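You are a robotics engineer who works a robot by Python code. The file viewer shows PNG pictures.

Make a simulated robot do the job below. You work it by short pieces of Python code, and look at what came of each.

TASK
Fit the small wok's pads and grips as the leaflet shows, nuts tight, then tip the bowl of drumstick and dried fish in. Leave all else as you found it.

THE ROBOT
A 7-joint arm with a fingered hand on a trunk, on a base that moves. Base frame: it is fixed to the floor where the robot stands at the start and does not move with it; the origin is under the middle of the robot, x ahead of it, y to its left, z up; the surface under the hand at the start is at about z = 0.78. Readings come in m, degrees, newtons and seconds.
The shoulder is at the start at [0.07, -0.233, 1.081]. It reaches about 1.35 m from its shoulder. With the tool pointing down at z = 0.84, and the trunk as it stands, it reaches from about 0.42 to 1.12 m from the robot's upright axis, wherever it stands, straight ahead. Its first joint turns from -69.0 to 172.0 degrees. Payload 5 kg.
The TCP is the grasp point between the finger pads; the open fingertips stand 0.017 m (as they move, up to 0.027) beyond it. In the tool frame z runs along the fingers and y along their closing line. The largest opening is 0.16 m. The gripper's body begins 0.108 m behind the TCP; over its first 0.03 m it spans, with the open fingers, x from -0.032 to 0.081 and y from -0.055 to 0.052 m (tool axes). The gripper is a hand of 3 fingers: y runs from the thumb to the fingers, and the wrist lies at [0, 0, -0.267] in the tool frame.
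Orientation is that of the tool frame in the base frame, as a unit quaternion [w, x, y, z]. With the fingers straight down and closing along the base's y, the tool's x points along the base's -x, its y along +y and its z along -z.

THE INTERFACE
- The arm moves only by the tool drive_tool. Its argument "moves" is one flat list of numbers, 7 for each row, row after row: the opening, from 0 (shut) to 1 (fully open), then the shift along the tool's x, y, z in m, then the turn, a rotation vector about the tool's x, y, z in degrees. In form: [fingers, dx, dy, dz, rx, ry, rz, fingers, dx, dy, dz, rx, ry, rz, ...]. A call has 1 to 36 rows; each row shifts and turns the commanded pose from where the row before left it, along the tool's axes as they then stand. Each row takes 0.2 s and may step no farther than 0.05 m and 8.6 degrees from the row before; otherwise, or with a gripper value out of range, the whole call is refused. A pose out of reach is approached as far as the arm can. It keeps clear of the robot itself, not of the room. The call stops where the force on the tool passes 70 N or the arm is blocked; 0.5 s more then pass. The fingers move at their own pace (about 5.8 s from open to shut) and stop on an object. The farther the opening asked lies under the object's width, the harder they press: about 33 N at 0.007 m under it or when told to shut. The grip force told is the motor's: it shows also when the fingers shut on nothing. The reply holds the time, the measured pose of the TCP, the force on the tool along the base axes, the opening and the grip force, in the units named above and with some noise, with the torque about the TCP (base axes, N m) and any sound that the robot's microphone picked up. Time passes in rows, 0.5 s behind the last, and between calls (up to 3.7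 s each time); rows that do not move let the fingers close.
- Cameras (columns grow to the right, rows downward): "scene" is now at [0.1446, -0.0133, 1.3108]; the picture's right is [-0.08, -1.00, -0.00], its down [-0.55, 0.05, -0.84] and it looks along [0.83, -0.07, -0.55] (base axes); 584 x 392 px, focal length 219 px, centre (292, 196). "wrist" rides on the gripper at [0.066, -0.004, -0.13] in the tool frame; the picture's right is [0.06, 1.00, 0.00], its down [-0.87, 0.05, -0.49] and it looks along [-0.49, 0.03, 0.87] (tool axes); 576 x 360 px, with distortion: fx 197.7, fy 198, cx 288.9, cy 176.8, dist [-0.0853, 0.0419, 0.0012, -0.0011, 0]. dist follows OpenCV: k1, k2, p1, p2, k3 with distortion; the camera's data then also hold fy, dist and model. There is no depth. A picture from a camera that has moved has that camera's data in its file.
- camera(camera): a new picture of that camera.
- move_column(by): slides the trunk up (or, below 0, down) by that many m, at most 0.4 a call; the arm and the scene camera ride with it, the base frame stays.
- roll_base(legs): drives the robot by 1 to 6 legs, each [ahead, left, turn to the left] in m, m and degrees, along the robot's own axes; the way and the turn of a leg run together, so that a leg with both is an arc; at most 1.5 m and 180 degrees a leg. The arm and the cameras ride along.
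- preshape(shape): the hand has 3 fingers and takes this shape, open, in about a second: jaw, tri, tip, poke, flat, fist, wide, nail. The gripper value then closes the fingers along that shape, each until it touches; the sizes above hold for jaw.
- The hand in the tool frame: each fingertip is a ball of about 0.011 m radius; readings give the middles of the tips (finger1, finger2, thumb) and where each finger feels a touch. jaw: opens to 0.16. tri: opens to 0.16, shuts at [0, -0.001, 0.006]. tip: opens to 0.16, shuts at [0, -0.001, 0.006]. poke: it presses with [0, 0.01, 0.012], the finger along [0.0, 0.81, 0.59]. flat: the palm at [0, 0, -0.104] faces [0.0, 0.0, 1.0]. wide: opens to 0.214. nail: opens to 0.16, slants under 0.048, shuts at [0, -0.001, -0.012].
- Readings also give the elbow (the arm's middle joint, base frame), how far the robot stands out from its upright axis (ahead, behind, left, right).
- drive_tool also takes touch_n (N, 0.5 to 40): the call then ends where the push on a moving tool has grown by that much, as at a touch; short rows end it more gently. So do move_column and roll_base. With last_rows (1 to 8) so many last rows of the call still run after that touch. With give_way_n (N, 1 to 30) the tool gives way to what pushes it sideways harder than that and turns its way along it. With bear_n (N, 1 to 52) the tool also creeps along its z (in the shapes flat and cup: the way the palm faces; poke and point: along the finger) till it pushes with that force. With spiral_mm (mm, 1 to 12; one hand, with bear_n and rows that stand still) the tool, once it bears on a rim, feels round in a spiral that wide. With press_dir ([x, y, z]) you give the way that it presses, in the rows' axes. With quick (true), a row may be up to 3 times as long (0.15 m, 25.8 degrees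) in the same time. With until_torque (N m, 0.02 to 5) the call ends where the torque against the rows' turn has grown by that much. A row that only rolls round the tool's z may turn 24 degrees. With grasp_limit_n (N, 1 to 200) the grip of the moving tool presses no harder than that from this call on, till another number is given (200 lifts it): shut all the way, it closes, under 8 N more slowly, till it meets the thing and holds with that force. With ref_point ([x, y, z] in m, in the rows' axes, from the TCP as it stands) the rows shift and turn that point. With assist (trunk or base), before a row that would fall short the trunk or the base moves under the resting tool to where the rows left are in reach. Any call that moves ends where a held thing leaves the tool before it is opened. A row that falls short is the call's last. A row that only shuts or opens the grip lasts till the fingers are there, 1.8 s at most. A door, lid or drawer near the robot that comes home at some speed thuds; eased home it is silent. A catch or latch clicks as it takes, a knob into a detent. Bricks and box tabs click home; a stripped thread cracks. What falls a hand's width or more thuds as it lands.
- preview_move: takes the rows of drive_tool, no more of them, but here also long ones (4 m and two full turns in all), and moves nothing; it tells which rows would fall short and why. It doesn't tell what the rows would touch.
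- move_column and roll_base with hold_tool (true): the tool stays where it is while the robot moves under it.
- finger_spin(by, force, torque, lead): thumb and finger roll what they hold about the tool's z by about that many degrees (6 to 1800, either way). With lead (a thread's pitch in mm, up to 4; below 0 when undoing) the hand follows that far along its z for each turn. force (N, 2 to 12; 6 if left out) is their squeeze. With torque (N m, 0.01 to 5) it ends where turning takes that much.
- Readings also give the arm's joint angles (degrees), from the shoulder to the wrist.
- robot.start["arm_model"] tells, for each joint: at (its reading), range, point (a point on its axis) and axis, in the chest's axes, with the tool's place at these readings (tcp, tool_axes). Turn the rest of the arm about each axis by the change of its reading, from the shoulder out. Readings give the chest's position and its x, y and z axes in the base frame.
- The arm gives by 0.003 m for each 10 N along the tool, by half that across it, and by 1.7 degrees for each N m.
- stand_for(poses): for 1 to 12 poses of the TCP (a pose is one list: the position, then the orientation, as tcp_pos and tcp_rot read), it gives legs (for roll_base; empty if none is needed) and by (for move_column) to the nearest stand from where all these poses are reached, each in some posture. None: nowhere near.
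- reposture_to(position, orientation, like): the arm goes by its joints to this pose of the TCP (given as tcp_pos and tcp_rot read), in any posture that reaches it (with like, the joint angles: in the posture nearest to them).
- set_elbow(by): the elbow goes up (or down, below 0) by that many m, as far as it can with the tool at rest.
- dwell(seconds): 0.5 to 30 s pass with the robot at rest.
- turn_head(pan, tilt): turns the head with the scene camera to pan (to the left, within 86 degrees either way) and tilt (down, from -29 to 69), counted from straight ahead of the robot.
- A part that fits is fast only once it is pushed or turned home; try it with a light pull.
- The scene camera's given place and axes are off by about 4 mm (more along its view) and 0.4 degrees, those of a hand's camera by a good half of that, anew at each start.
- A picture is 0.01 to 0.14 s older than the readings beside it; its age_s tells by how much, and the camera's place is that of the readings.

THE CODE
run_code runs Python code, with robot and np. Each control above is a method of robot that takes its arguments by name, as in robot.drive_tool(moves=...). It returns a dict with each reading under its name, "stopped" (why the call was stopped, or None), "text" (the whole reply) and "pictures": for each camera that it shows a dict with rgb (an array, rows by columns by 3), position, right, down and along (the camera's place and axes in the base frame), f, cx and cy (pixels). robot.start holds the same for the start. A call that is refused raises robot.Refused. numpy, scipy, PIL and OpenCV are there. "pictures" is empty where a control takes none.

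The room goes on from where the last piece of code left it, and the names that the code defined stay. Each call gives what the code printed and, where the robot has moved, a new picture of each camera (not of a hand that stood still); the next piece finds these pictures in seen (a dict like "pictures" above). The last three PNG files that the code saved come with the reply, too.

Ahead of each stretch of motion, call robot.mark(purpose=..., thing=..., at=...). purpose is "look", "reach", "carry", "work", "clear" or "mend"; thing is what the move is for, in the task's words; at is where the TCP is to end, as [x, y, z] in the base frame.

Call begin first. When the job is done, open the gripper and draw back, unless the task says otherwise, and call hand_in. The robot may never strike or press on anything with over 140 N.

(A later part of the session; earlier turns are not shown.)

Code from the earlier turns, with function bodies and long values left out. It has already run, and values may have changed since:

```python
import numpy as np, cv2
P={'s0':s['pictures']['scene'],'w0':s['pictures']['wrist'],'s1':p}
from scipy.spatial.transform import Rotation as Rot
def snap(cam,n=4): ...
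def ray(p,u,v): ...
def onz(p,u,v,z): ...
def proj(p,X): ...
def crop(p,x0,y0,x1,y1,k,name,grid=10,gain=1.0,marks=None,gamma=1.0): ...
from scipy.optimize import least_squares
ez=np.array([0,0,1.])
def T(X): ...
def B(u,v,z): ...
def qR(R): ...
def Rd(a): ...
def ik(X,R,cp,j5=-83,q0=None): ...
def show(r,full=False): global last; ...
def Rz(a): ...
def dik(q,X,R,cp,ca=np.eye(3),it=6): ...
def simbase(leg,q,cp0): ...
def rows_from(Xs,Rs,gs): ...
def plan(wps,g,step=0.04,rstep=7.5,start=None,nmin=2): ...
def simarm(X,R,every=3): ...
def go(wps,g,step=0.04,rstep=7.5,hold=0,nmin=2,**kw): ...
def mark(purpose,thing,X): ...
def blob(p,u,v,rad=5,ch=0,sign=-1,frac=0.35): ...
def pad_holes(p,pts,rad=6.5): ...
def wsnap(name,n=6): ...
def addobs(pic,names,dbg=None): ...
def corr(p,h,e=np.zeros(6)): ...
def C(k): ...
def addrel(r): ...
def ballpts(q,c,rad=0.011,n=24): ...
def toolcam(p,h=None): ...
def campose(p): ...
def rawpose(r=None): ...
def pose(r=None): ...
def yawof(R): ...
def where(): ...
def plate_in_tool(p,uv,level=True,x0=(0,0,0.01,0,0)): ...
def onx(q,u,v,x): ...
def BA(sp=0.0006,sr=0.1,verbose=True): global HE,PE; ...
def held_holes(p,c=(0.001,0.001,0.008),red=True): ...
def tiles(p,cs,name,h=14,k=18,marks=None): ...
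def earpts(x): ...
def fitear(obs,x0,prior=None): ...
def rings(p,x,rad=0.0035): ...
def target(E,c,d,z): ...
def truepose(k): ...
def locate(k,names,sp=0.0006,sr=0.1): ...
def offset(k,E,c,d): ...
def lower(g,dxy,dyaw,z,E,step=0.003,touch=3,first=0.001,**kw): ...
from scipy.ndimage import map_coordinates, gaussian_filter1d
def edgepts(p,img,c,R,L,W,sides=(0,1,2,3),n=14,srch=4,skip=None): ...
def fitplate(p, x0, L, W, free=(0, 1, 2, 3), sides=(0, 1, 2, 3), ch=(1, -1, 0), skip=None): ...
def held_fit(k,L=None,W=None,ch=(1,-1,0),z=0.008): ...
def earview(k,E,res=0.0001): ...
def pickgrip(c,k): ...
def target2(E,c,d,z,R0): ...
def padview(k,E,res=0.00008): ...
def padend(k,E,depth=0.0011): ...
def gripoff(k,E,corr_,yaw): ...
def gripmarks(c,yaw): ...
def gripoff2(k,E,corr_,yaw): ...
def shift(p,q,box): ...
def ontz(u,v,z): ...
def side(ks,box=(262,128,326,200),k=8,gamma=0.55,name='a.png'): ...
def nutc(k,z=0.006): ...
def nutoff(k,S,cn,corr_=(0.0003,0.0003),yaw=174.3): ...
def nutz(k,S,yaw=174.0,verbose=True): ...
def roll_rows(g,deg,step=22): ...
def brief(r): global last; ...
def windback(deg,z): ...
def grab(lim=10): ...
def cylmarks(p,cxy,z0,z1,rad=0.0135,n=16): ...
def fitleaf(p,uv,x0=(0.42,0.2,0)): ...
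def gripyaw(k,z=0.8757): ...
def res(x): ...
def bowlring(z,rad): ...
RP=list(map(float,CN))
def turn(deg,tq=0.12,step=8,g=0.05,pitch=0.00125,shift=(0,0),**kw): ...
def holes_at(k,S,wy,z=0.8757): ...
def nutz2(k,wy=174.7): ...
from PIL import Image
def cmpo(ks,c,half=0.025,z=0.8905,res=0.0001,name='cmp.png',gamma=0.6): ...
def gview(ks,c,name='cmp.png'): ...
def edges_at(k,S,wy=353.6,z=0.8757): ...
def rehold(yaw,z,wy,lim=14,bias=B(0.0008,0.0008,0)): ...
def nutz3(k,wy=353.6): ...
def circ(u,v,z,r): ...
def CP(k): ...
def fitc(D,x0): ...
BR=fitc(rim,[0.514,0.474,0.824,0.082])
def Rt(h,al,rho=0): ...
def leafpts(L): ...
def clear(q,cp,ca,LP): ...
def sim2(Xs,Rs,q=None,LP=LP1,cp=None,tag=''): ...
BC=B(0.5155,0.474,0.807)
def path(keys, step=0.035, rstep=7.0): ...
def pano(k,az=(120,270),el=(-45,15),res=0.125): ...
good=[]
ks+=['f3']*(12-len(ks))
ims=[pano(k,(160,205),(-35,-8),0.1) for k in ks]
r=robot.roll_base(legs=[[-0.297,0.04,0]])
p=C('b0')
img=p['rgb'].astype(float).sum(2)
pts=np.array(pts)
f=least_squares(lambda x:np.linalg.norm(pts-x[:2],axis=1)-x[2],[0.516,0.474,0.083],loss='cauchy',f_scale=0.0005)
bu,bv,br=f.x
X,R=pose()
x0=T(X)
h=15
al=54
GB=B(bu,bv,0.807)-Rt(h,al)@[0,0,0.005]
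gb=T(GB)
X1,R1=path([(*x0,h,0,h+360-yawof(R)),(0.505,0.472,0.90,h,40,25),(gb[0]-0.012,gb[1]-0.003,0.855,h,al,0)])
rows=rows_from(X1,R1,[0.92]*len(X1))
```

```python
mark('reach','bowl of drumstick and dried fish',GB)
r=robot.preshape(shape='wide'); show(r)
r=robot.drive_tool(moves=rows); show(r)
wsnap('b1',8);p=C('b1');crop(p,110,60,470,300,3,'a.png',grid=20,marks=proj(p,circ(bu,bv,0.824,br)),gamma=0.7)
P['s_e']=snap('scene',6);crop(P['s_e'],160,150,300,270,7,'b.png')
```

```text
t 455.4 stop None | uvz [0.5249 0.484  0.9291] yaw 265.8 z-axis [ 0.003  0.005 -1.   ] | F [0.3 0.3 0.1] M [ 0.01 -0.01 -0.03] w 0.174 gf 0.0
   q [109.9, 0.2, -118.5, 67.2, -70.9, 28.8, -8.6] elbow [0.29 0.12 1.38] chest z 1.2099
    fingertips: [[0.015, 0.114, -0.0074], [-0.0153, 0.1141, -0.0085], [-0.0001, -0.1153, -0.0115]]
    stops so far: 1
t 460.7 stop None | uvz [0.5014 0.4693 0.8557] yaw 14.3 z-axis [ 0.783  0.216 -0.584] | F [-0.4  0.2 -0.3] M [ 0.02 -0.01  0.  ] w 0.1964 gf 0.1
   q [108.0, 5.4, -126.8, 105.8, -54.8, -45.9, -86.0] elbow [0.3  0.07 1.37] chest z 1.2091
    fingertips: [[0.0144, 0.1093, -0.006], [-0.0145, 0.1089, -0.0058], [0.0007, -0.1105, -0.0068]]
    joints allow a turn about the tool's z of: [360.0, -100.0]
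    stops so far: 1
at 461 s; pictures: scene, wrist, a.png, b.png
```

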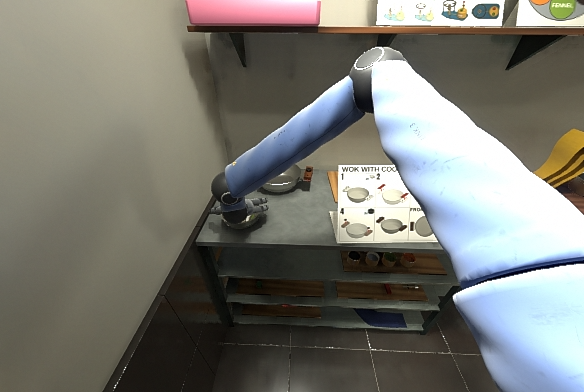

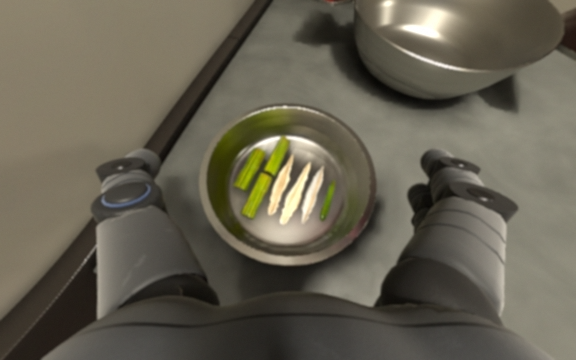

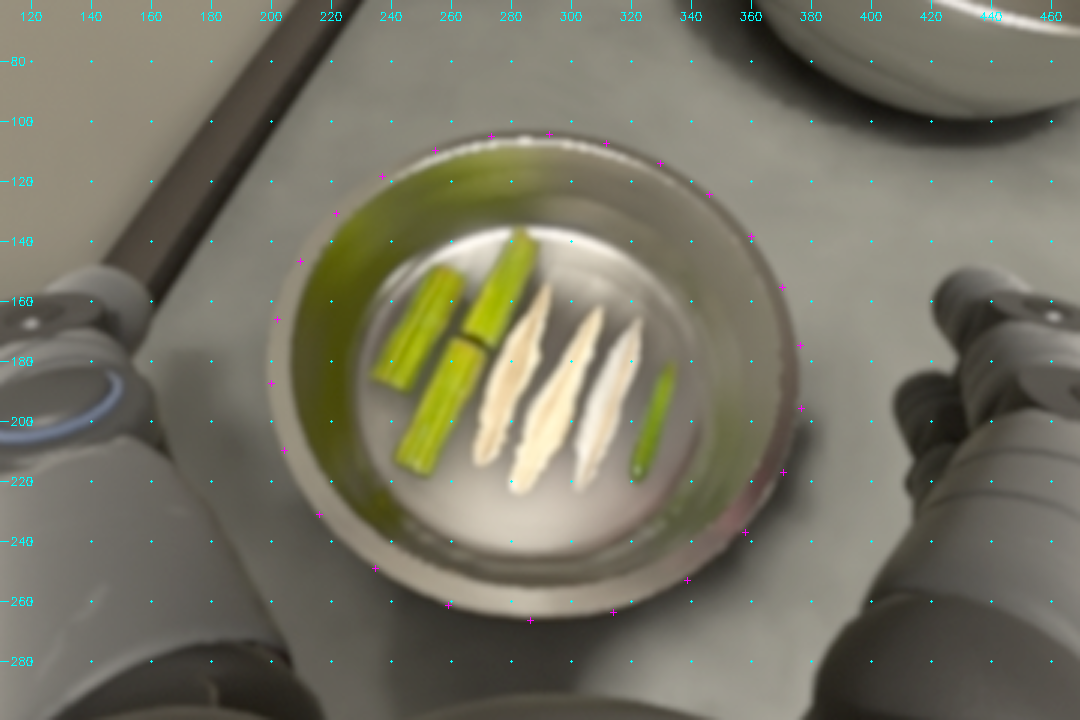

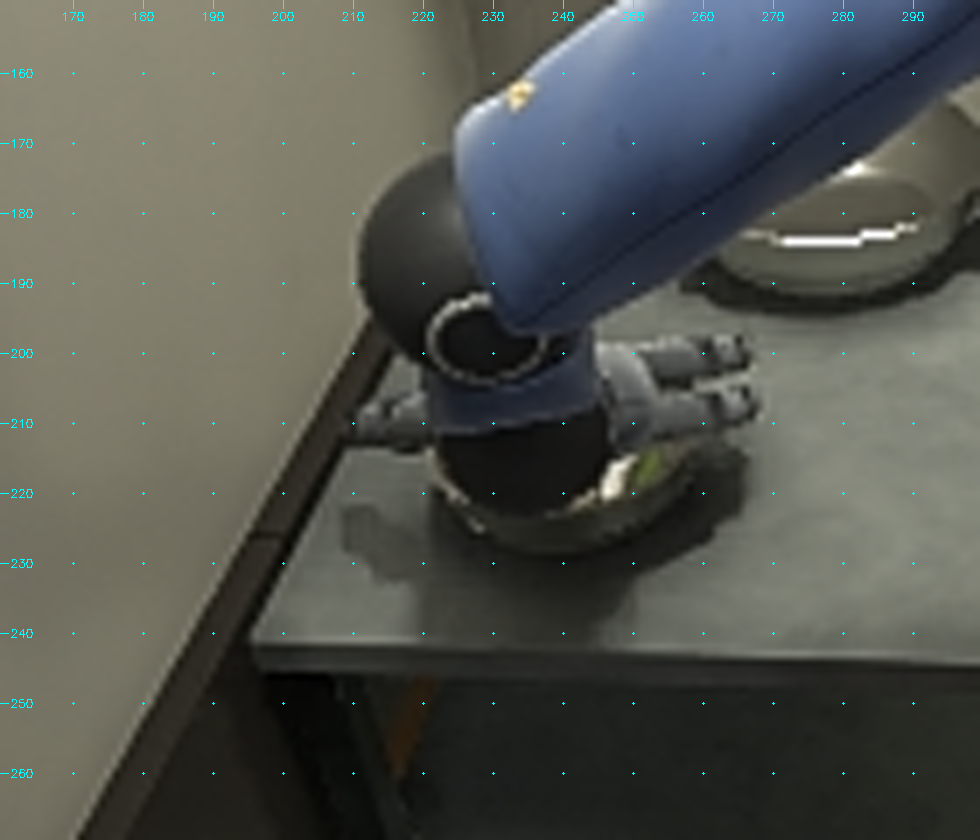

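```python
tc=toolcam(P['b1'])
def ontx(u,v,x):
    d=ray(tc,u,v); d=np.array(d if np.ndim(d)==1 else d[-1]).ravel(); return tc['position']+d*(x-tc['position'][0])/d[0]
for nm,u,v,x in(('mid knuckle',125,194,0.015),('dist knuckle',120,167,0.012),('tip',143,164,0),('inner',165,210,0),('inner',190,250,0),('inner',205,275,0),('inner',218,298,0)): print(nm,ontx(u,v,x))
Rg=Rt(h,al)
for a in np.radians([90,105,120,135,150,180]):
    print(np.degrees(a).round(),Rg.T@(B(bu+br*np.cos(a+np.radians(h)),bv+br*np.sin(a+np.radians(h)),0.825)-GB))
# wok rim from this picture
W=np.array([T(onz(C('b1'),u,v,0.858))[:2] for u,v in((356,20),(372,42),(400,54),(430,61.5),(465,69),(500,69),(535,60),(558,45),(563,22))])
f=least_squares(lambda x:np.linalg.norm(W-x[:2],axis=1)-x[2],[0.8,0.33,0.125]);print(f.x,f.fun.round(4))
crop(C('b1'),300,0,576,130,5,'a.png',grid=20,marks=proj(C('b1'),circ(0.796,0.331,0.858,0.127)),gamma=0.7)
```

```text
mid knuckle [ 0.015  -0.0755 -0.0629]
dist knuckle [ 0.012  -0.1014 -0.0331]
tip [ 0.     -0.1093 -0.0054]
inner [ 0.     -0.0654 -0.0549]
inner [ 0.     -0.0419 -0.079 ]
inner [ 0.     -0.0317 -0.0897]
inner [ 0.     -0.0245 -0.0978]
90.0 [ 0.0146 -0.0832 -0.0056]
105.0 [ 0.0019 -0.0803 -0.023 ]
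120.0 [-0.0099 -0.072  -0.0392]
135.0 [-0.02   -0.0588 -0.0532]
150.0 [-0.0278 -0.0416 -0.0638]
180.0 [-0.0343 -0.     -0.0729]
[0.8105 0.3467 0.1356] [-0.0051  0.0079  0.0025 -0.004  -0.0024 -0.001   0.0008  0.0022 -0.0007]
at 461 s; pictures: a.png
```

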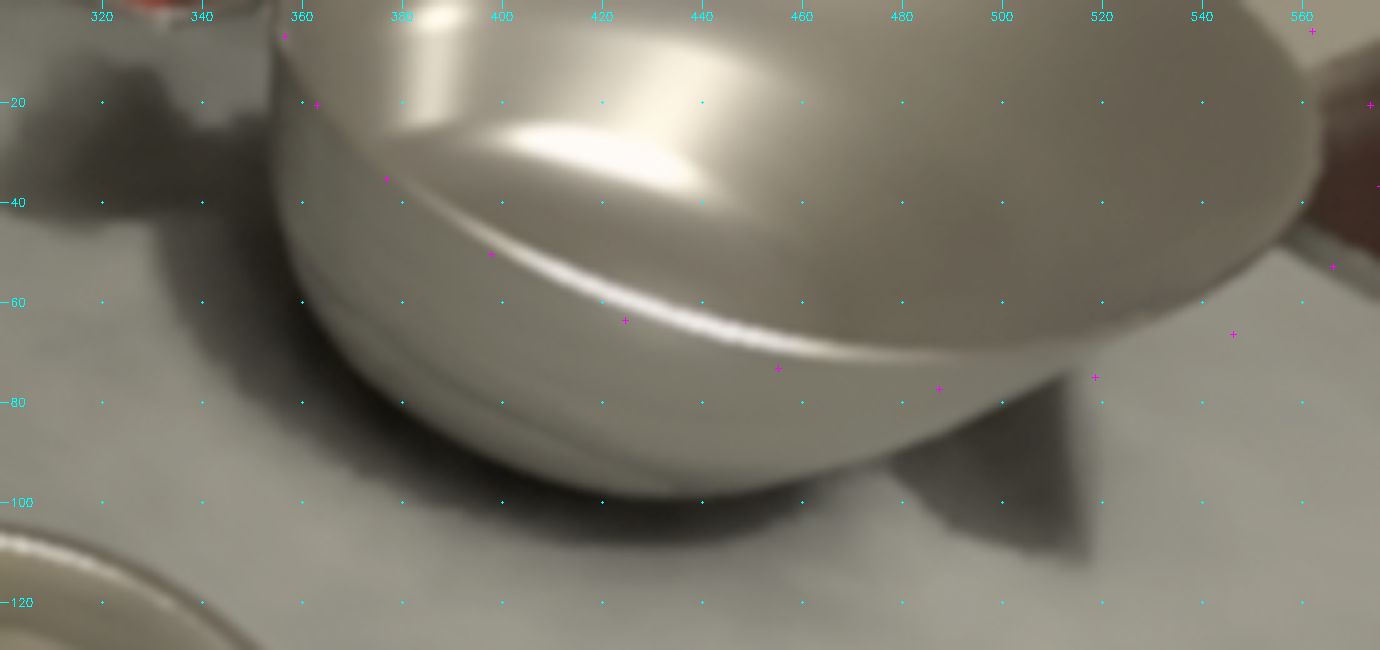

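```python
p=C('b1');img=p['rgb'].astype(float)
crop(p,190,95,390,275,6,'a.png',gamma=0.8,marks=proj(p,np.vstack([circ(bu,bv,0.824,0.0765),circ(bu,bv,0.797,0.071),circ(bu,bv,0.786,0.062)])))
p=C('b0');crop(p,215,30,380,190,6,'b.png',gamma=0.8,marks=proj(p,np.vstack([circ(bu,bv,0.824,0.0765),circ(bu,bv,0.797,0.071),circ(bu,bv,0.786,0.062)])))
```

```text
at 461 s; pictures: a.png, b.png
```

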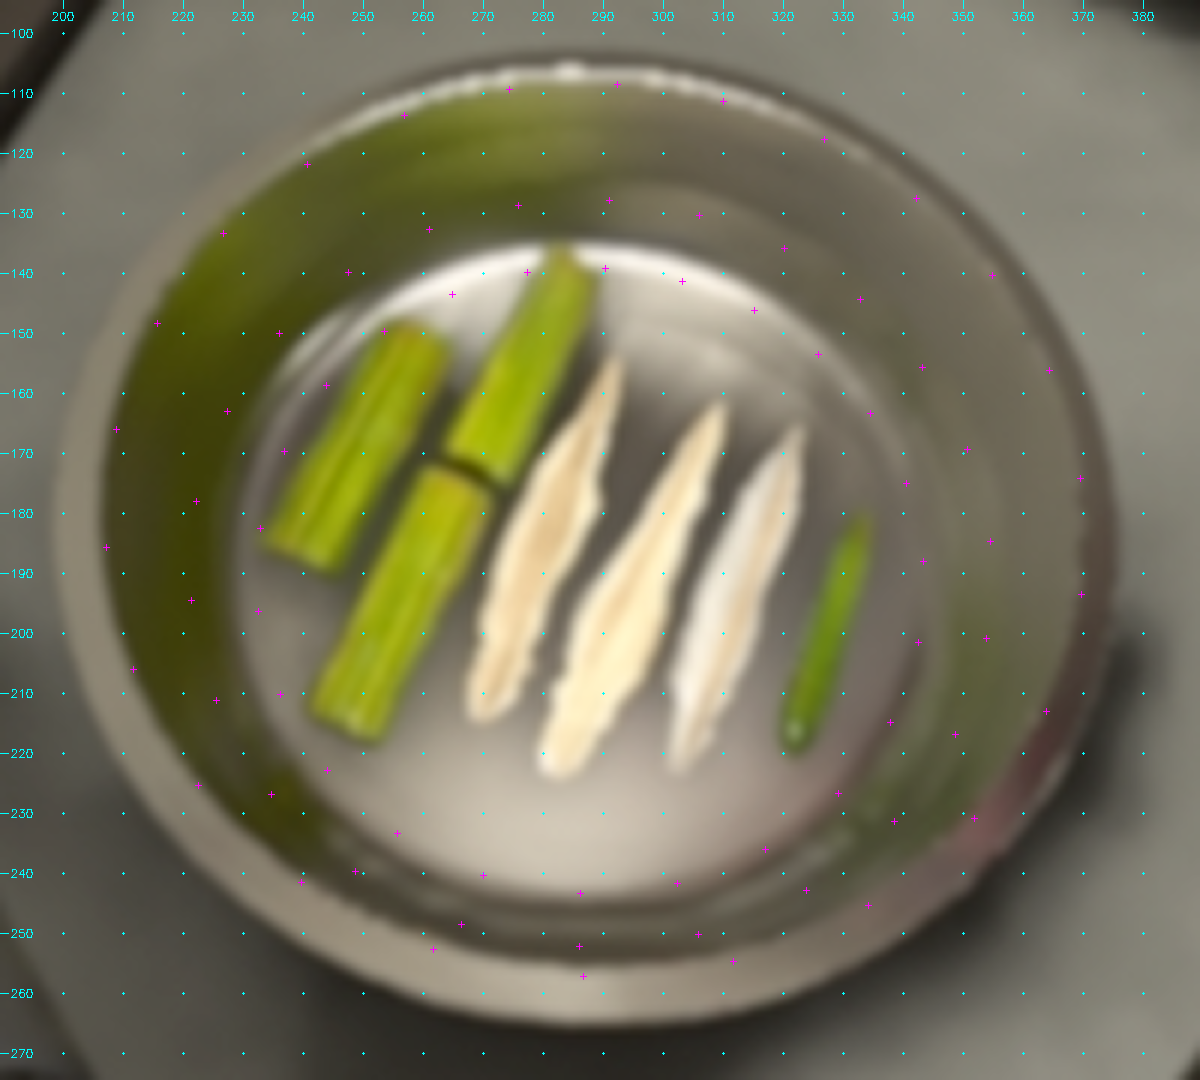

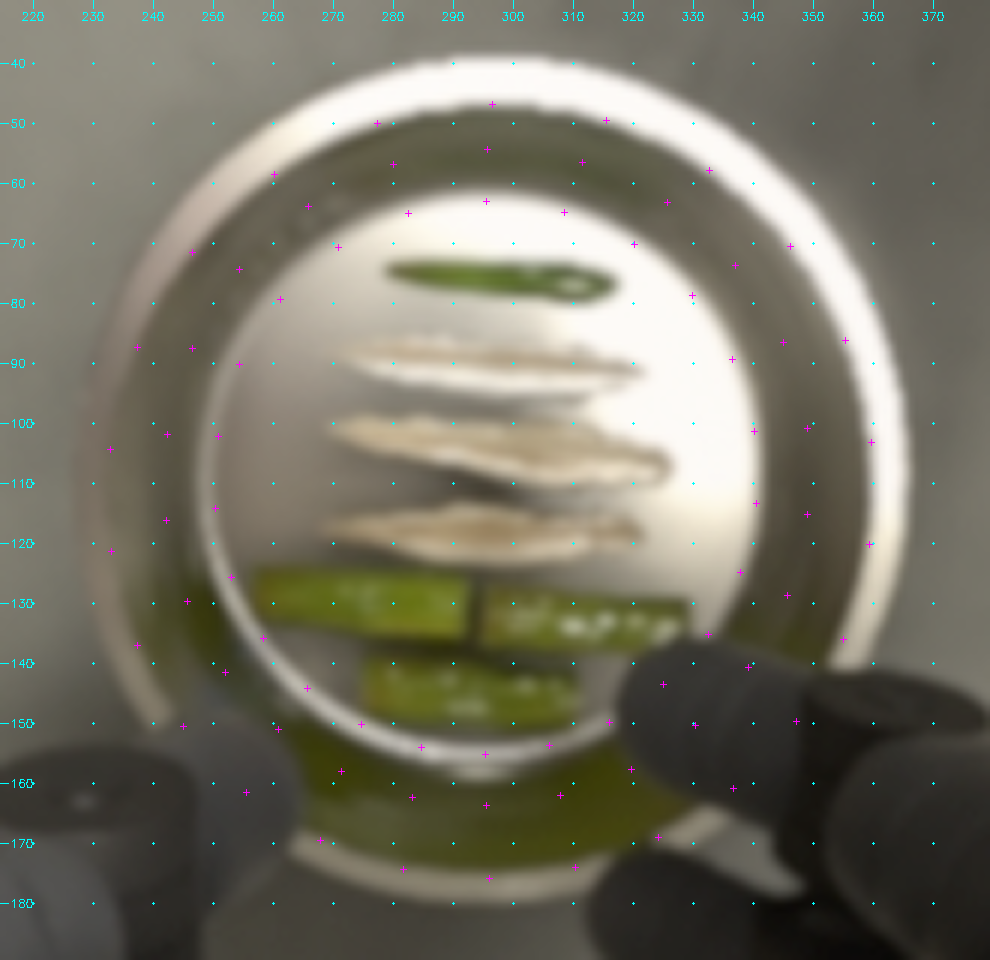

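```python
def parof(R):
    z=T(R[:,2]);h_=np.degrees(np.arctan2(z[1],z[0]));a_=np.degrees(np.arccos(-z[2]));M=Rt(h_,a_).T@R;return h_,a_,np.degrees(np.arctan2(M[1,0],M[0,0]))
h=5;fv=B(np.cos(np.radians(h)),np.sin(np.radians(h)),0);rv=np.cross(fv,ez)
Rg=Rot.from_rotvec(fv*np.radians(12)).as_matrix()@Rt(h,45);pg=parof(Rg);print(pg,T(Rg[:,1]))
GB=B(bu,bv,0.810)+0.075*rv-Rg@[0,0,0.005];gb=T(GB);print(gb)
X,R=pose();pre=T(GB+0.036*(ez*np.cos(0.22)+rv*np.sin(0.22)))
X1,R1=path([(*T(X),*parof(R)),(0.508,0.42,0.86,*pg),(*pre,*pg)],step=0.0045,rstep=2);print(len(X1));sim2(X1,R1)
mark('reach','bowl of drumstick and dried fish',GB)
r=robot.drive_tool(moves=rows_from(X1,R1,[0.13]*len(X1)),touch_n=4);show(r)
wsnap('b2',8);p=C('b2');X,R=pose();tips=[GB+Rg@t for t in r['fingertips']];print(T(np.array(tips)))
crop(p,110,80,400,290,4,'a.png',grid=20,marks=proj(p,np.vstack([circ(bu,bv,0.825,br)]+tips)),gamma=0.7)
```

```text
(np.float64(16.74513356975523), np.float64(46.238756092964955), np.float64(16.730797547275387)) [ 0.0853 -0.9744 -0.2079]
[0.5197 0.3951 0.8135]
27
 [ 107.   18. -125.  108.  -49.  -39.  -85.] el [ 0.31 -0.04  1.35] w5 [0.33 0.32 1.13] err 0.000 dq 1 {'leaf': 0.227, 'shelf': 0.338, 'brk': 0.441, 'wall': 0.138, 'table': 0.091}
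t 467.2 stop None | uvz [0.5189 0.3869 0.8479] yaw 353.6 z-axis [ 0.696  0.203 -0.689] | F [-0.1 -0.1  0.1] M [0.06 0.03 0.02] w 0.0281 gf 0.0
   q [107.1, 17.1, -124.2, 108.5, -50.7, -39.3, -83.7] elbow [ 0.31 -0.04  1.35] chest z 1.2092
    fingertips: [[0.0152, 0.0243, 0.0064], [-0.0149, 0.0255, 0.0058], [0.0002, -0.0258, 0.006]]
    joints allow a turn about the tool's z of: [280.0, -100.0]
    stops so far: 1
[[0.5371 0.3715 0.8145]
 [0.5152 0.3727 0.7938]
 [0.5218 0.4215 0.8148]]
at 467 s; pictures: scene, wrist, a.png
```

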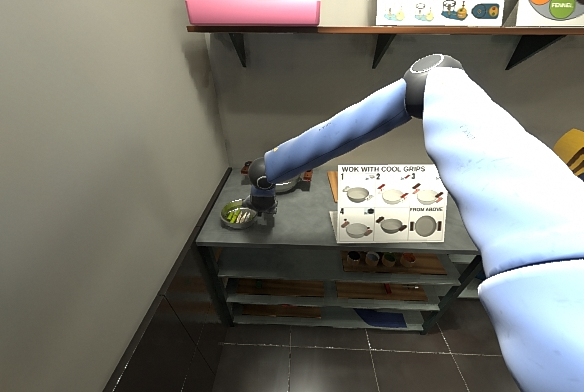

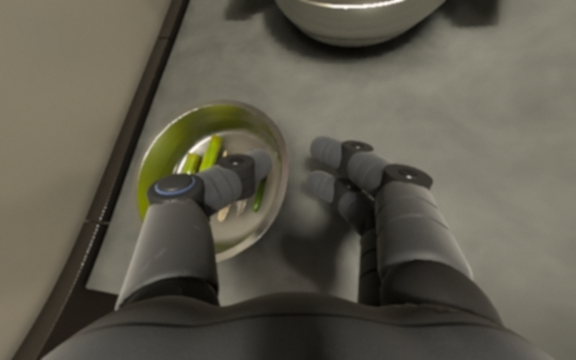

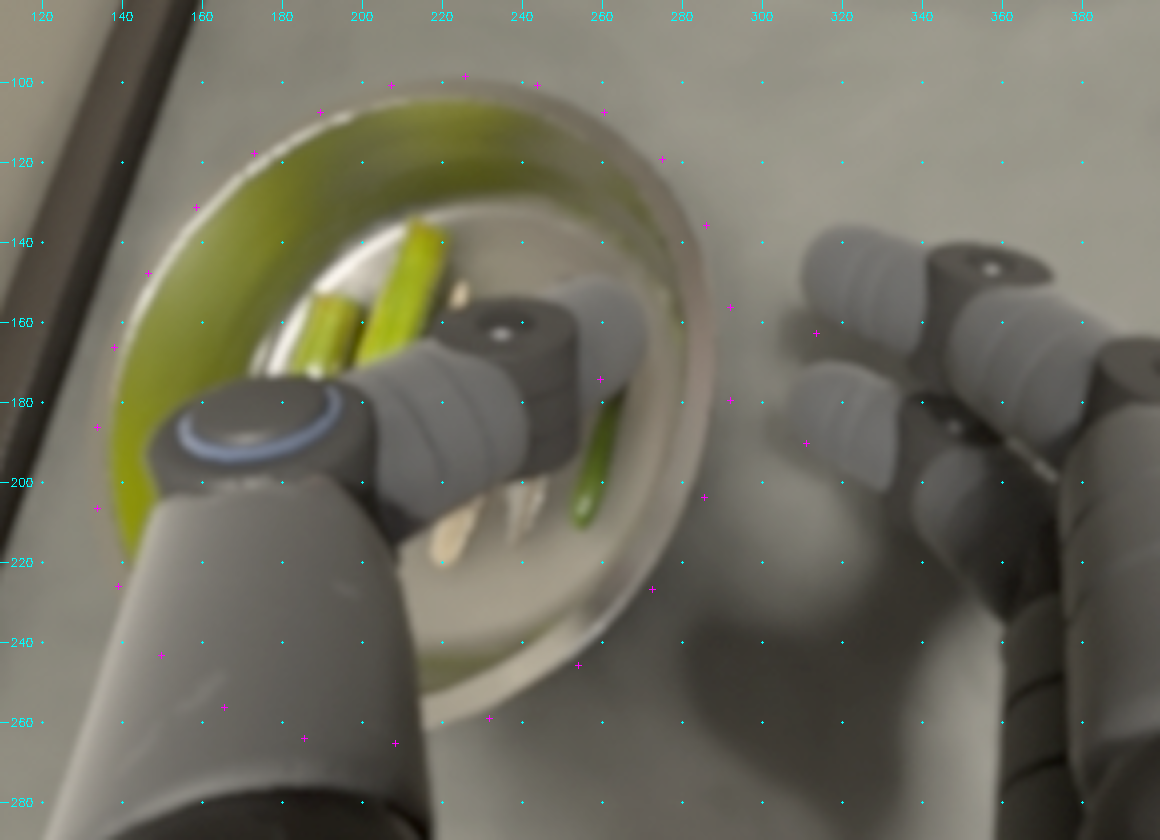

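```python
rim2=[(287.3,160),(287,178),(283,198),(271,222),(254,243),(232,256.5),(218,262),(283,138),(271,119),(255,107),(228,99),(205,102),(188,109),(160,130),(146,150),(135,180),(134,205)]
p=C('b2')
for r_ in(0.0825,0.0832,0.084):
    f=least_squares(lambda x:[np.linalg.norm(T(onz(p,u,v,x[2]))[:2]-x[:2])-r_ for u,v in rim2],[bu,bv,0.825]);print(r_,f.x,np.std(f.fun))
print(T(truepose('b2')[0]),T(pose()[0]))
crop(p,120,85,310,275,6,'a.png',grid=20,marks=rim2,gamma=0.7)
```

```text
0.0825 [0.5171 0.474  0.8229] 0.0007428395973467965
0.0832 [0.5174 0.475  0.8215] 0.0007491424787665446
0.084 [0.5178 0.4761 0.8199] 0.0007563457718146716
[0.5194 0.3865 0.8481] [0.5194 0.3865 0.8481]
at 467 s; pictures: a.png
```

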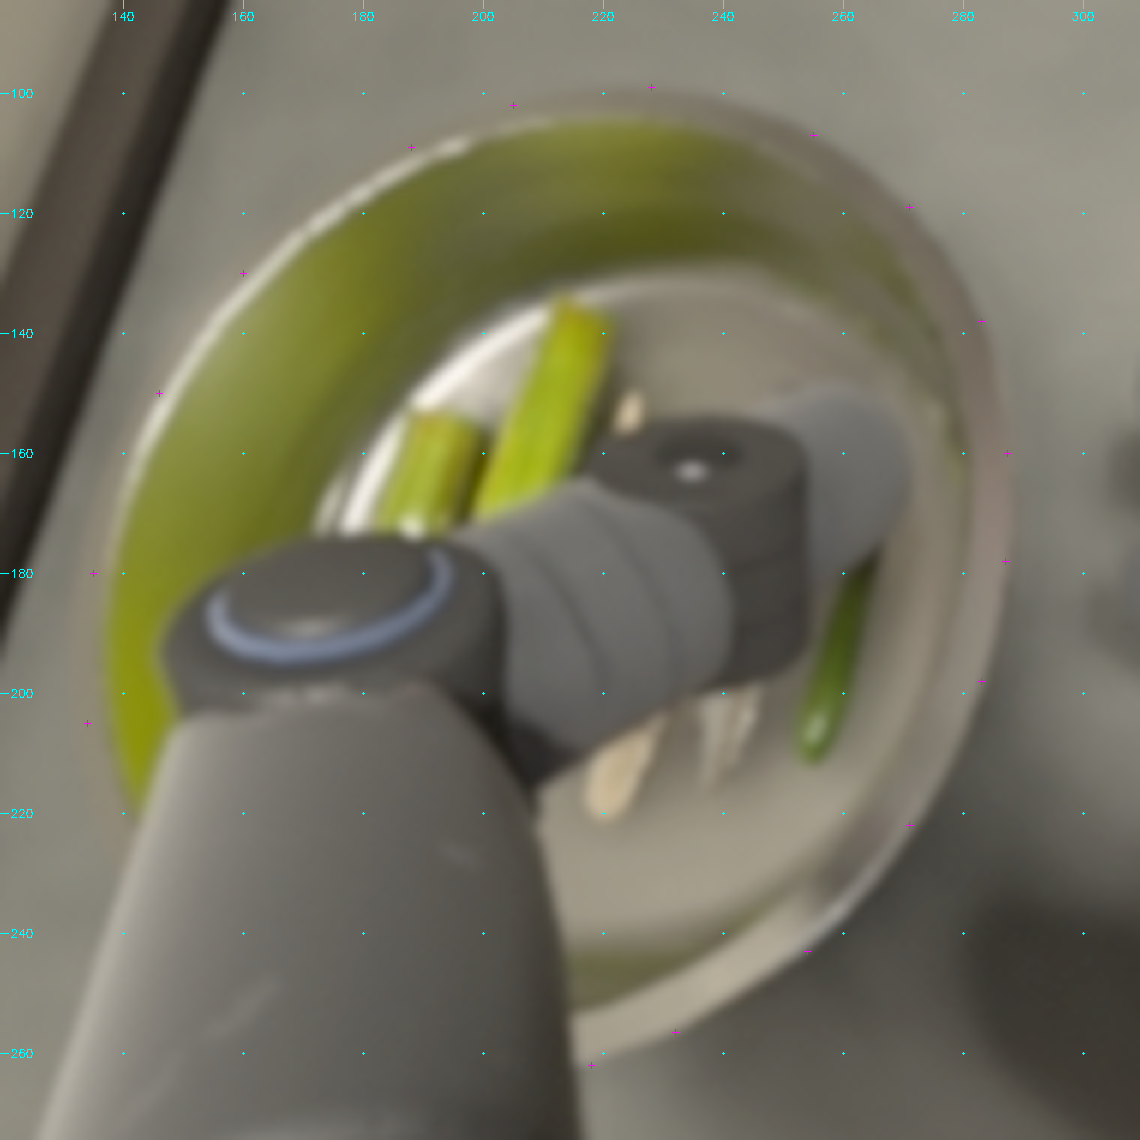

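```python
bu2,bv2=0.5173,0.4745
GB=B(bu2,bv2,0.8062)+0.075*rv-Rg@[0,0,0.006];print(T(GB))
r=go([(GB,Rg)],0.11,step=0.005,touch_n=3);X,R=pose();print(T(X))
if X[2]<0.8145:
    dz=R.T@np.array([0,0,0.0008 if r['stopped'] else 0])
    r=robot.drive_tool(moves=[0,*map(float,dz),0,0,0]+[0,0,0,0,0,0,0]*5,grasp_limit_n=200);show(r);print(T(pose()[0]))
wsnap('b3',8);p=C('b3');crop(p,60,70,400,320,3,'a.png',grid=20,marks=proj(p,circ(bu2,bv2,0.822,0.083)),gamma=0.7)
```

```text
[0.5197 0.3985 0.8103]
t 469.9 stop stopped in row 10: the force on the tool changed by as much as was asked; the commanded pose now lies on the row's line, as far along as the tool got | uvz [0.5181 0.3996 0.8124] yaw 353.2 z-axis [ 0.693  0.208 -0.691] | F [ 0.5 -0.4  0.7] M [-0.02 -0.02 -0.02] w 0.0239 gf 0.1
   q [104.0, 15.7, -124.9, 106.3, -48.6, -41.3, -84.6] elbow [ 0.32 -0.02  1.32] chest z 1.2091
    fingertips: [[0.0147, 0.0226, 0.0064], [-0.0152, 0.0217, 0.0059], [-0.0004, -0.0233, 0.0044]]
    touch: [-, [-0.0209, 0.0201, 0.0184], -]
    joints allow a turn about the tool's z of: [360.0, -100.0]
    stops so far: 1
    stopped in row 10: the force on the tool changed by as much as was asked; the commanded pose now lies on the row's line, as far along as the tool got
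[0.5188 0.3998 0.811 ]
t 472.4 stop None | uvz [0.5189 0.4009 0.8126] yaw 353.0 z-axis [ 0.692  0.209 -0.691] | F [ 0.2  0.3 -0.2] M [0.03 0.06 0.02] w 0.0004 gf 33.4
   q [104.1, 15.8, -124.8, 106.4, -48.7, -41.1, -84.6] elbow [ 0.32 -0.03  1.32] chest z 1.2092
    mean force: [0.42, 0.5, -0.31]
    fingertips: [[0.0148, 0.0063, 0.0054], [-0.0143, 0.0091, 0.0043], [-0.001, -0.0088, 0.0027]]
    touch: [[0.0178, 0.0029, 0.0012], [-0.0127, 0.0022, 0.0053], [0.0002, -0.001, 0.0008]]
    joints allow a turn about the tool's z of: [360.0, -100.0]
    stops so far: 1
[0.5182 0.3998 0.8133]
at 472 s; pictures: scene, wrist, a.png
```

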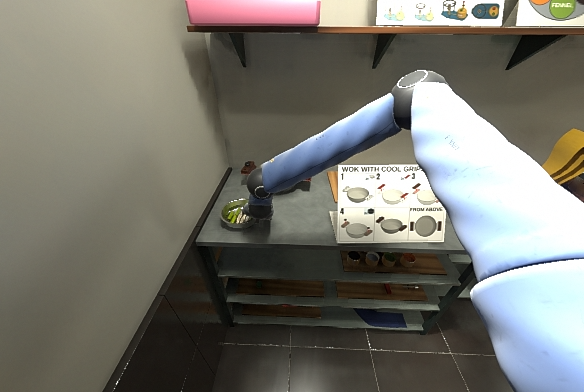

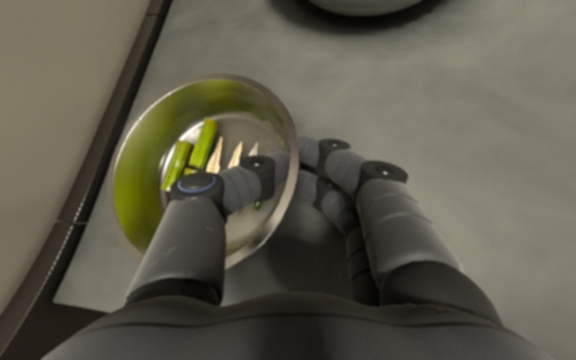

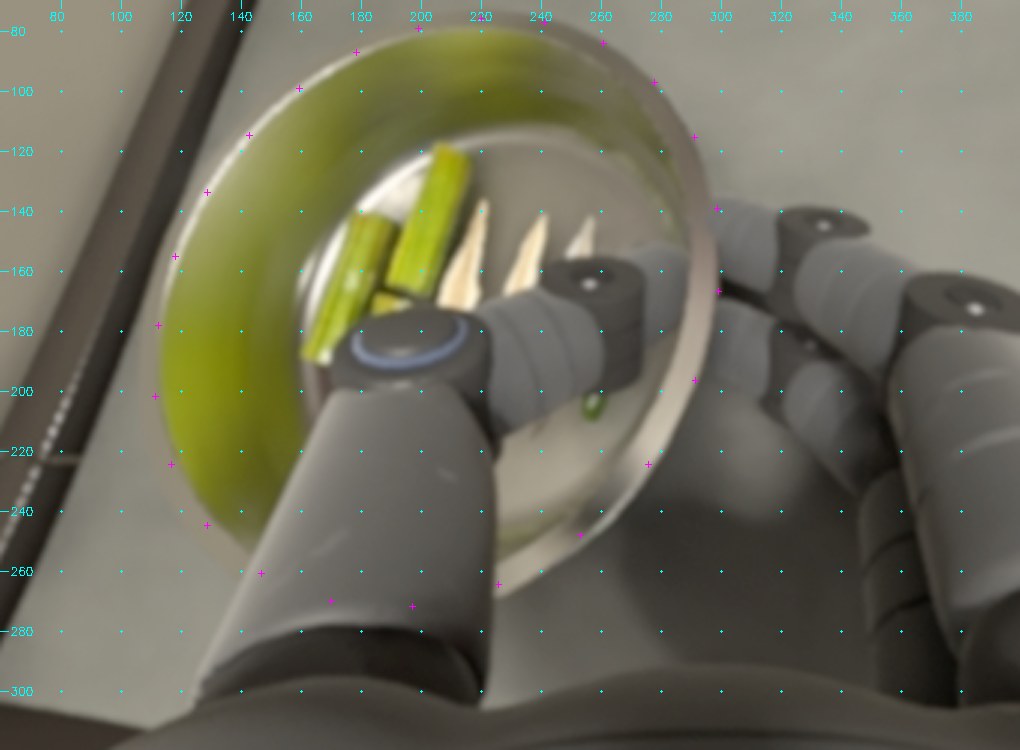

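```python
XG,RG=pose(); WC=B(0.803,0.335,0.858)
mark('carry','bowl of drumstick and dried fish',B(0.76,0.30,0.93))
r=go([(XG+[0,0,0.03],RG)],0,step=0.008,hold=2)
wsnap('b4',8);p=C('b4');X,R=pose();rimT=(circ(bu2,bv2,0.822,0.083)-XG)@RG
crop(p,60,50,400,320,3,'a.png',grid=20,marks=proj(p,X+rimT@R.T),gamma=0.7)
P['s_f']=snap('scene',6);crop(P['s_f'],200,165,300,245,9,'b.png',marks=proj(P['s_f'],X+rimT@R.T))
```

```text
t 474.1 stop None | uvz [0.5202 0.4016 0.8413] yaw 353.2 z-axis [ 0.693  0.206 -0.691] | F [-0.3  0.2 -2. ] M [-0.12 -0.06  0.  ] w 0.0 gf 33.2
   q [106.0, 16.2, -123.4, 107.3, -50.9, -39.5, -83.7] elbow [ 0.31 -0.03  1.34] chest z 1.2092
    mean force: [0.22, 0.03, -1.44]
    fingertips: [[0.0143, 0.007, 0.0051], [-0.0149, 0.0099, 0.0065], [-0.0001, -0.0099, 0.0027]]
    touch: [[0.0156, 0.0005, 0.0021], [-0.0136, 0.0024, 0.0053], [0.0002, -0.0016, 0.001]]
    joints allow a turn about the tool's z of: [280.0, -100.0]
    stops so far: 1
at 474 s; pictures: scene, wrist, a.png, b.png
```

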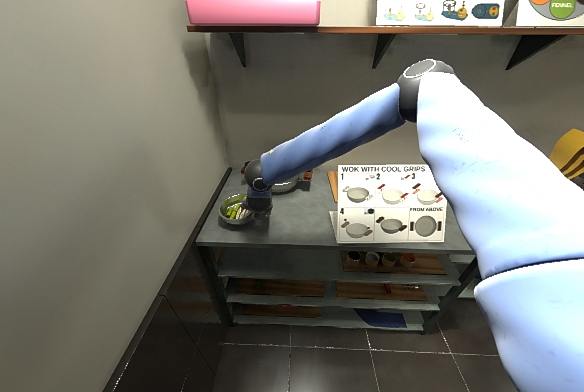

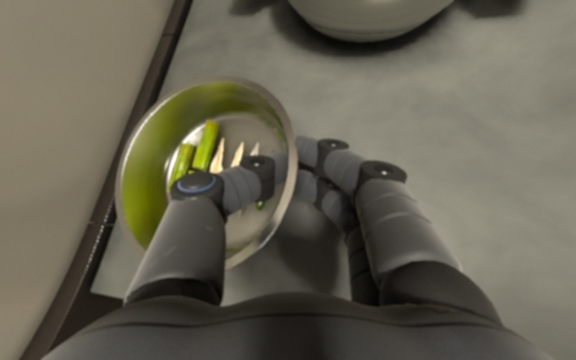

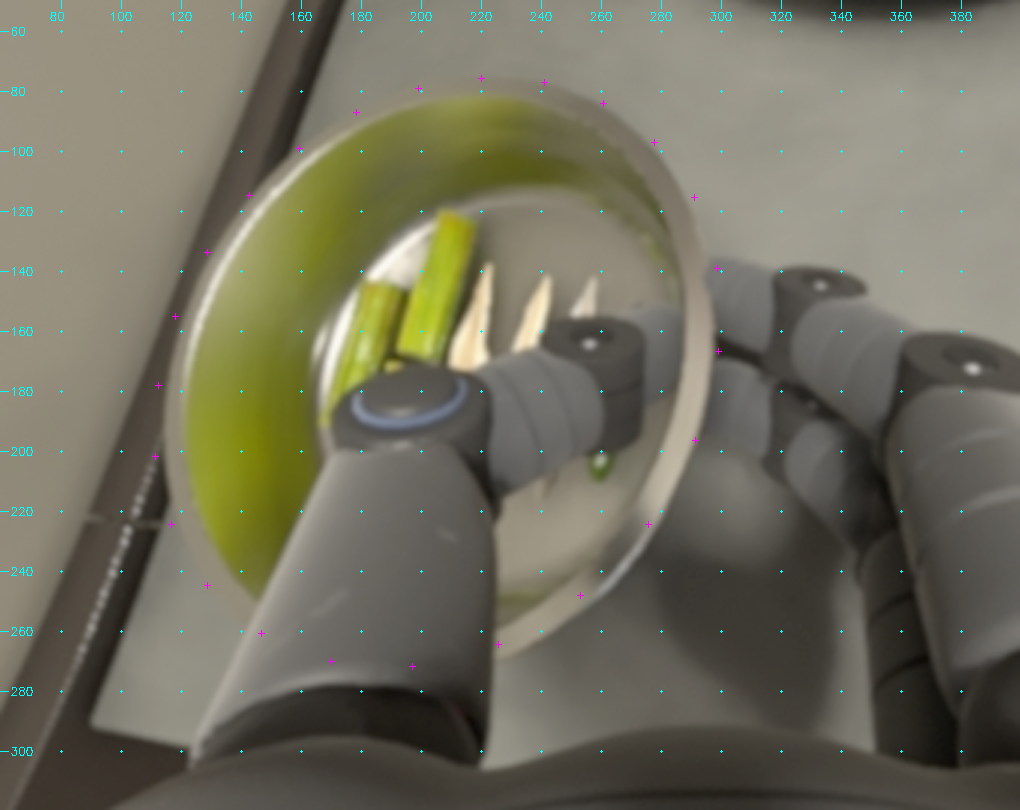

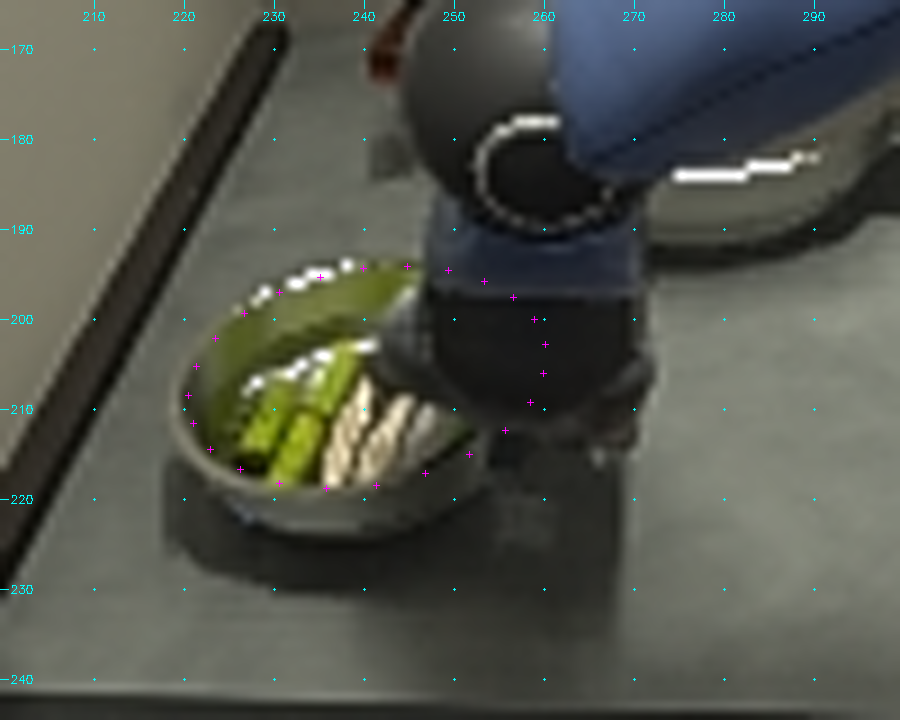

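```python
bowlT=(np.vstack([circ(bu2,bv2,0.822,0.083),circ(bu2,bv2,0.793,0.077),circ(bu2,bv2,0.78,0.062)])-XG)@RG; nT=RG.T@ez
handT=np.array([[x,y,z,r_] for x in(-0.015,0.015) for y,z,r_ in((0.009,0.005,0.011),(0.03,-0.01,0.013),(0.053,-0.04,0.016),(0.04,-0.08,0.016))]+[[0,y,z,r_] for y,z,r_ in((-0.03,-0.01,0.013),(-0.053,-0.04,0.017))]+[[x,y,z,0.0] for x in(-0.035,0.035) for y in(-0.055,0.055) for z in(-0.108,-0.167)]+[[0.083,y,z,0.005] for y in(-0.03,0,0.03) for z in(-0.108,-0.13,-0.16)])
tt=np.radians(np.arange(0,360,4));wok=np.vstack([np.c_[0.803+r_*np.cos(tt),0.335+r_*np.sin(tt),0*tt+z] for r_,z in((0.03,0.787),(0.065,0.787),(0.095,0.805),(0.108,0.83),(0.12,0.858),(0.129,0.858))]+[[[0.803+s_*b*np.cos(1.45)+a*np.sin(1.45),0.335+s_*b*np.sin(1.45)-a*np.cos(1.45),0.891 if abs(a)<0.015 else 0.876] for a in np.linspace(-0.056,0.056,17) for b in(0.144,0.162,0.18) for s_ in(1,-1)]])
def lipinfo(X,R):
    Q=T(X+bowlT@R.T);n=T(R@nT);return Q[:24][Q[:24,2].argmin()],Q[:24].mean(0),np.degrees(np.arccos(n[2])),n
def key_lip(h_,a_,dr,z,back):
    R=Rt(h_,a_,pg[2]+dr);L,c,t,n=lipinfo(np.zeros(3),R);d=n[:2]/np.linalg.norm(n[:2]);return (*(np.r_[np.array([0.803,0.335])-back*d,z]-L),h_,a_,pg[2]+dr)
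def report(Xs,Rs,ev_=2):
    for i,(X,R) in enumerate(zip(Xs,Rs)):
        if i%ev_ and i<len(Xs)-1: continue
        L,c,t,n=lipinfo(X,R);Q=T(X+bowlT@R.T);H=T(X+handT[:,:3]@R.T)
        print(i,T(X).round(3),'tilt %.0f'%t,'lip',(L-[0.803,0.335,0]).round(3),'dir %.0f'%np.degrees(np.arctan2(n[1],n[0])),'lip-thumb %.3f'%np.linalg.norm(L-T(X)),'clear bowl %.3f hand %.3f'%(np.linalg.norm(Q[:,None]-wok,axis=2).min(),(np.linalg.norm(H[:,None]-wok,axis=2).min(1)-handT[:,3]).min()),'umax %.2f'%Q[:,0].max())
X,R=pose();p0=parof(R)
KA=[(*T(X),*p0),(0.56,0.38,0.905,pg[0],pg[1],pg[2]+2),(0.72,0.29,0.925,12,45,pg[2]+15),key_lip(8,42,70,0.878,-0.035)]
KB=[KA[-1],key_lip(5,48,122,0.858,0.0),key_lip(3,64,148,0.858,0.015),key_lip(2,80,166,0.868,0.02)]
XA,RA=path(KA,step=0.025,rstep=7);XB,RB=path(KB,step=0.012,rstep=4.5);print(len(XA),len(XB))
report(XA,RA);report(XB,RB);q=sim2(XA,RA);sim2(XB,RB,q)
```

```text
30 33
0 [0.519 0.4   0.842] tilt 0 lip [-0.344  0.198  0.85 ] dir 139 lip-thumb 0.146 clear bowl 0.106 hand 0.136 umax 0.60
2 [0.524 0.397 0.858] tilt 0 lip [-0.351  0.179  0.866] dir 157 lip-thumb 0.137 clear bowl 0.100 hand 0.129 umax 0.61
4 [0.539 0.39  0.886] tilt 0 lip [-0.265  0.047  0.894] dir -89 lip-thumb 0.012 clear bowl 0.089 hand 0.118 umax 0.62
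6 [0.557 0.381 0.904] tilt 1 lip [-0.225  0.04   0.912] dir -75 lip-thumb 0.023 clear bowl 0.073 hand 0.106 umax 0.64
8 [0.582 0.368 0.911] tilt 2 lip [-0.201  0.026  0.919] dir -72 lip-thumb 0.023 clear bowl 0.051 hand 0.086 umax 0.67
10 [0.617 0.347 0.916] tilt 3 lip [-0.145  0.011  0.924] dir -71 lip-thumb 0.042 clear bowl 0.029 hand 0.065 umax 0.70
12 [0.655 0.324 0.92 ] tilt 5 lip [-0.107 -0.014  0.928] dir -72 lip-thumb 0.042 clear bowl 0.030 hand 0.043 umax 0.75
14 [0.689 0.303 0.923] tilt 7 lip [-0.073 -0.037  0.93 ] dir -74 lip-thumb 0.042 clear bowl 0.034 hand 0.039 umax 0.78
16 [0.714 0.291 0.925] tilt 9 lip [-0.049 -0.052  0.931] dir -76 lip-thumb 0.042 clear bowl 0.040 hand 0.041 umax 0.81
18 [0.725 0.29  0.925] tilt 12 lip [-0.038 -0.056  0.929] dir -78 lip-thumb 0.042 clear bowl 0.045 hand 0.040 umax 0.83
20 [0.734 0.293 0.922] tilt 17 lip [-0.03  -0.057  0.925] dir -82 lip-thumb 0.042 clear bowl 0.052 hand 0.037 umax 0.85
22 [0.741 0.298 0.918] tilt 23 lip [-0.025 -0.057  0.918] dir -86 lip-thumb 0.042 clear bowl 0.060 hand 0.035 umax 0.86
24 [0.747 0.307 0.912] tilt 31 lip [-0.001 -0.053  0.908] dir -92 lip-thumb 0.061 clear bowl 0.065 hand 0.031 umax 0.88
26 [0.751 0.321 0.905] tilt 39 lip [-0.003 -0.047  0.894] dir -98 lip-thumb 0.061 clear bowl 0.067 hand 0.023 umax 0.89
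28 [0.752 0.338 0.897] tilt 46 lip [-0.008 -0.036  0.88 ] dir -103 lip-thumb 0.061 clear bowl 0.059 hand 0.016 umax 0.89
29 [0.752 0.341 0.895] tilt 47 lip [-0.009 -0.034  0.878] dir -104 lip-thumb 0.061 clear bowl 0.058 hand 0.015 umax 0.89
0 [0.752 0.341 0.895] tilt 47 lip [-0.009 -0.034  0.878] dir -104 lip-thumb 0.061 clear bowl 0.058 hand 0.015 umax 0.89
2 [0.755 0.346 0.896] tilt 50 lip [-0.009 -0.031  0.876] dir -107 lip-thumb 0.061 clear bowl 0.056 hand 0.016 umax 0.90
4 [0.759 0.355 0.897] tilt 55 lip [-0.009 -0.023  0.873] dir -112 lip-thumb 0.061 clear bowl 0.053 hand 0.017 umax 0.90
6 [0.764 0.364 0.898] tilt 60 lip [ 0.01  -0.026  0.869] dir -116 lip-thumb 0.079 clear bowl 0.051 hand 0.018 umax 0.91
8 [0.768 0.371 0.9  ] tilt 65 lip [ 0.008 -0.02   0.866] dir -121 lip-thumb 0.079 clear bowl 0.050 hand 0.019 umax 0.91
10 [0.771 0.378 0.902] tilt 69 lip [ 0.006 -0.014  0.863] dir -126 lip-thumb 0.079 clear bowl 0.049 hand 0.020 umax 0.91
12 [0.773 0.384 0.904] tilt 74 lip [ 0.003 -0.008  0.861] dir -130 lip-thumb 0.079 clear bowl 0.049 hand 0.022 umax 0.90
14 [0.775 0.388 0.907] tilt 78 lip [ 0.001 -0.002  0.859] dir -135 lip-thumb 0.079 clear bowl 0.050 hand 0.025 umax 0.90
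16 [0.776 0.392 0.909] tilt 82 lip [ 0.013 -0.013  0.857] dir -139 lip-thumb 0.096 clear bowl 0.052 hand 0.028 umax 0.89
18 [0.777 0.395 0.913] tilt 88 lip [ 0.011 -0.008  0.856] dir -143 lip-thumb 0.096 clear bowl 0.055 hand 0.031 umax 0.88
20 [0.778 0.398 0.916] tilt 94 lip [ 0.011 -0.003  0.856] dir -147 lip-thumb 0.096 clear bowl 0.058 hand 0.034 umax 0.88
22 [0.778 0.399 0.92 ] tilt 100 lip [0.012 0.003 0.857] dir -151 lip-thumb 0.096 clear bowl 0.060 hand 0.038 umax 0.87
24 [0.779 0.401 0.924] tilt 105 lip [0.014 0.008 0.858] dir -154 lip-thumb 0.096 clear bowl 0.060 hand 0.041 umax 0.87
26 [0.777 0.402 0.928] tilt 111 lip [0.014 0.013 0.86 ] dir -157 lip-thumb 0.096 clear bowl 0.061 hand 0.040 umax 0.86
28 [0.773 0.403 0.933] tilt 116 lip [ 0.021 -0.002  0.863] dir -161 lip-thumb 0.111 clear bowl 0.063 hand 0.036 umax 0.86
30 [0.768 0.403 0.938] tilt 122 lip [0.02  0.003 0.866] dir -164 lip-thumb 0.111 clear bowl 0.064 hand 0.033 umax 0.85
32 [0.765 0.403 0.94 ] tilt 125 lip [0.019 0.005 0.868] dir -166 lip-thumb 0.111 clear bowl 0.065 hand 0.033 umax 0.85
 [  96.   21. -105.   75.  -54.  -26.  -40.] el [ 0.32 -0.07  1.26] w5 [0.55 0.29 1.18] err 0.000 dq 6 {'leaf': 0.123, 'shelf': 0.25, 'brk': 0.375, 'wall': 0.205, 'table': 0.09}
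 [  87.   20. -108.   82.   -8.  -69.   28.] el [ 0.33 -0.06  1.17] w5 [0.48 0.31 1.03] err 0.000 dq 4 {'leaf': 0.096, 'shelf': 0.248, 'brk': 0.353, 'wall': 0.181, 'table': 0.094}
at 474 s; pictures: none, as the robot has not moved
```

```python
KA[-1]=key_lip(8,42,70,0.885,-0.03)
KB=[KA[-1],key_lip(5,48,122,0.860,0.0),key_lip(3,64,148,0.856,0.012),key_lip(2,80,166,0.866,0.018)]
XA,RA=path(KA,step=0.025,rstep=7);XB,RB=path(KB,step=0.012,rstep=4.5)
r=robot.drive_tool(moves=rows_from(XA,RA,[0]*len(XA)));show(r)
wsnap('b5',8);p=C('b5');X,R=pose();print(T(X),parof(R),lipinfo(X,R))
crop(p,20,0,480,330,2.5 and 3,'a.png',grid=50,marks=proj(p,np.vstack([X+rimT@R.T,circ(0.803,0.335,0.858,0.127)])),gamma=0.7)
P['s_f']=snap('scene',6);crop(P['s_f'],225,110,345,210,8,'b.png',marks=proj(P['s_f'],X+rimT@R.T))
```

```text
t 480.4 stop None | uvz [0.7552 0.3477 0.9003] yaw 280.8 z-axis [ 0.656  0.1   -0.748] | F [ 0.9 -0.1 -1.1] M [-0.08  0.1   0.02] w 0.0 gf 33.0
   q [96.4, 20.2, -104.3, 74.8, -55.7, -25.8, -40.5] elbow [ 0.32 -0.06  1.26] chest z 1.2087
    fingertips: [[0.0143, 0.0075, 0.0062], [-0.0159, 0.0095, 0.0051], [0.0003, -0.01, 0.0046]]
    touch: [[0.0157, 0.0018, 0.0031], [-0.0138, 0.0023, 0.0059], [-0.0002, -0.0019, 0.0011]]
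    joints allow a turn about the tool's z of: [360.0, -150.0]
    stops so far: 1
[0.7549 0.3454 0.9011] (np.float64(8.363111138802896), np.float64(41.605410203789944), np.float64(86.79346114750139)) (array([0.7973, 0.306 , 0.8833]), array([0.8151, 0.3599, 0.9439]), np.float64(46.93443371237044), array([-0.1715, -0.7102,  0.6828]))
at 480 s; pictures: scene, wrist, a.png, b.png
```

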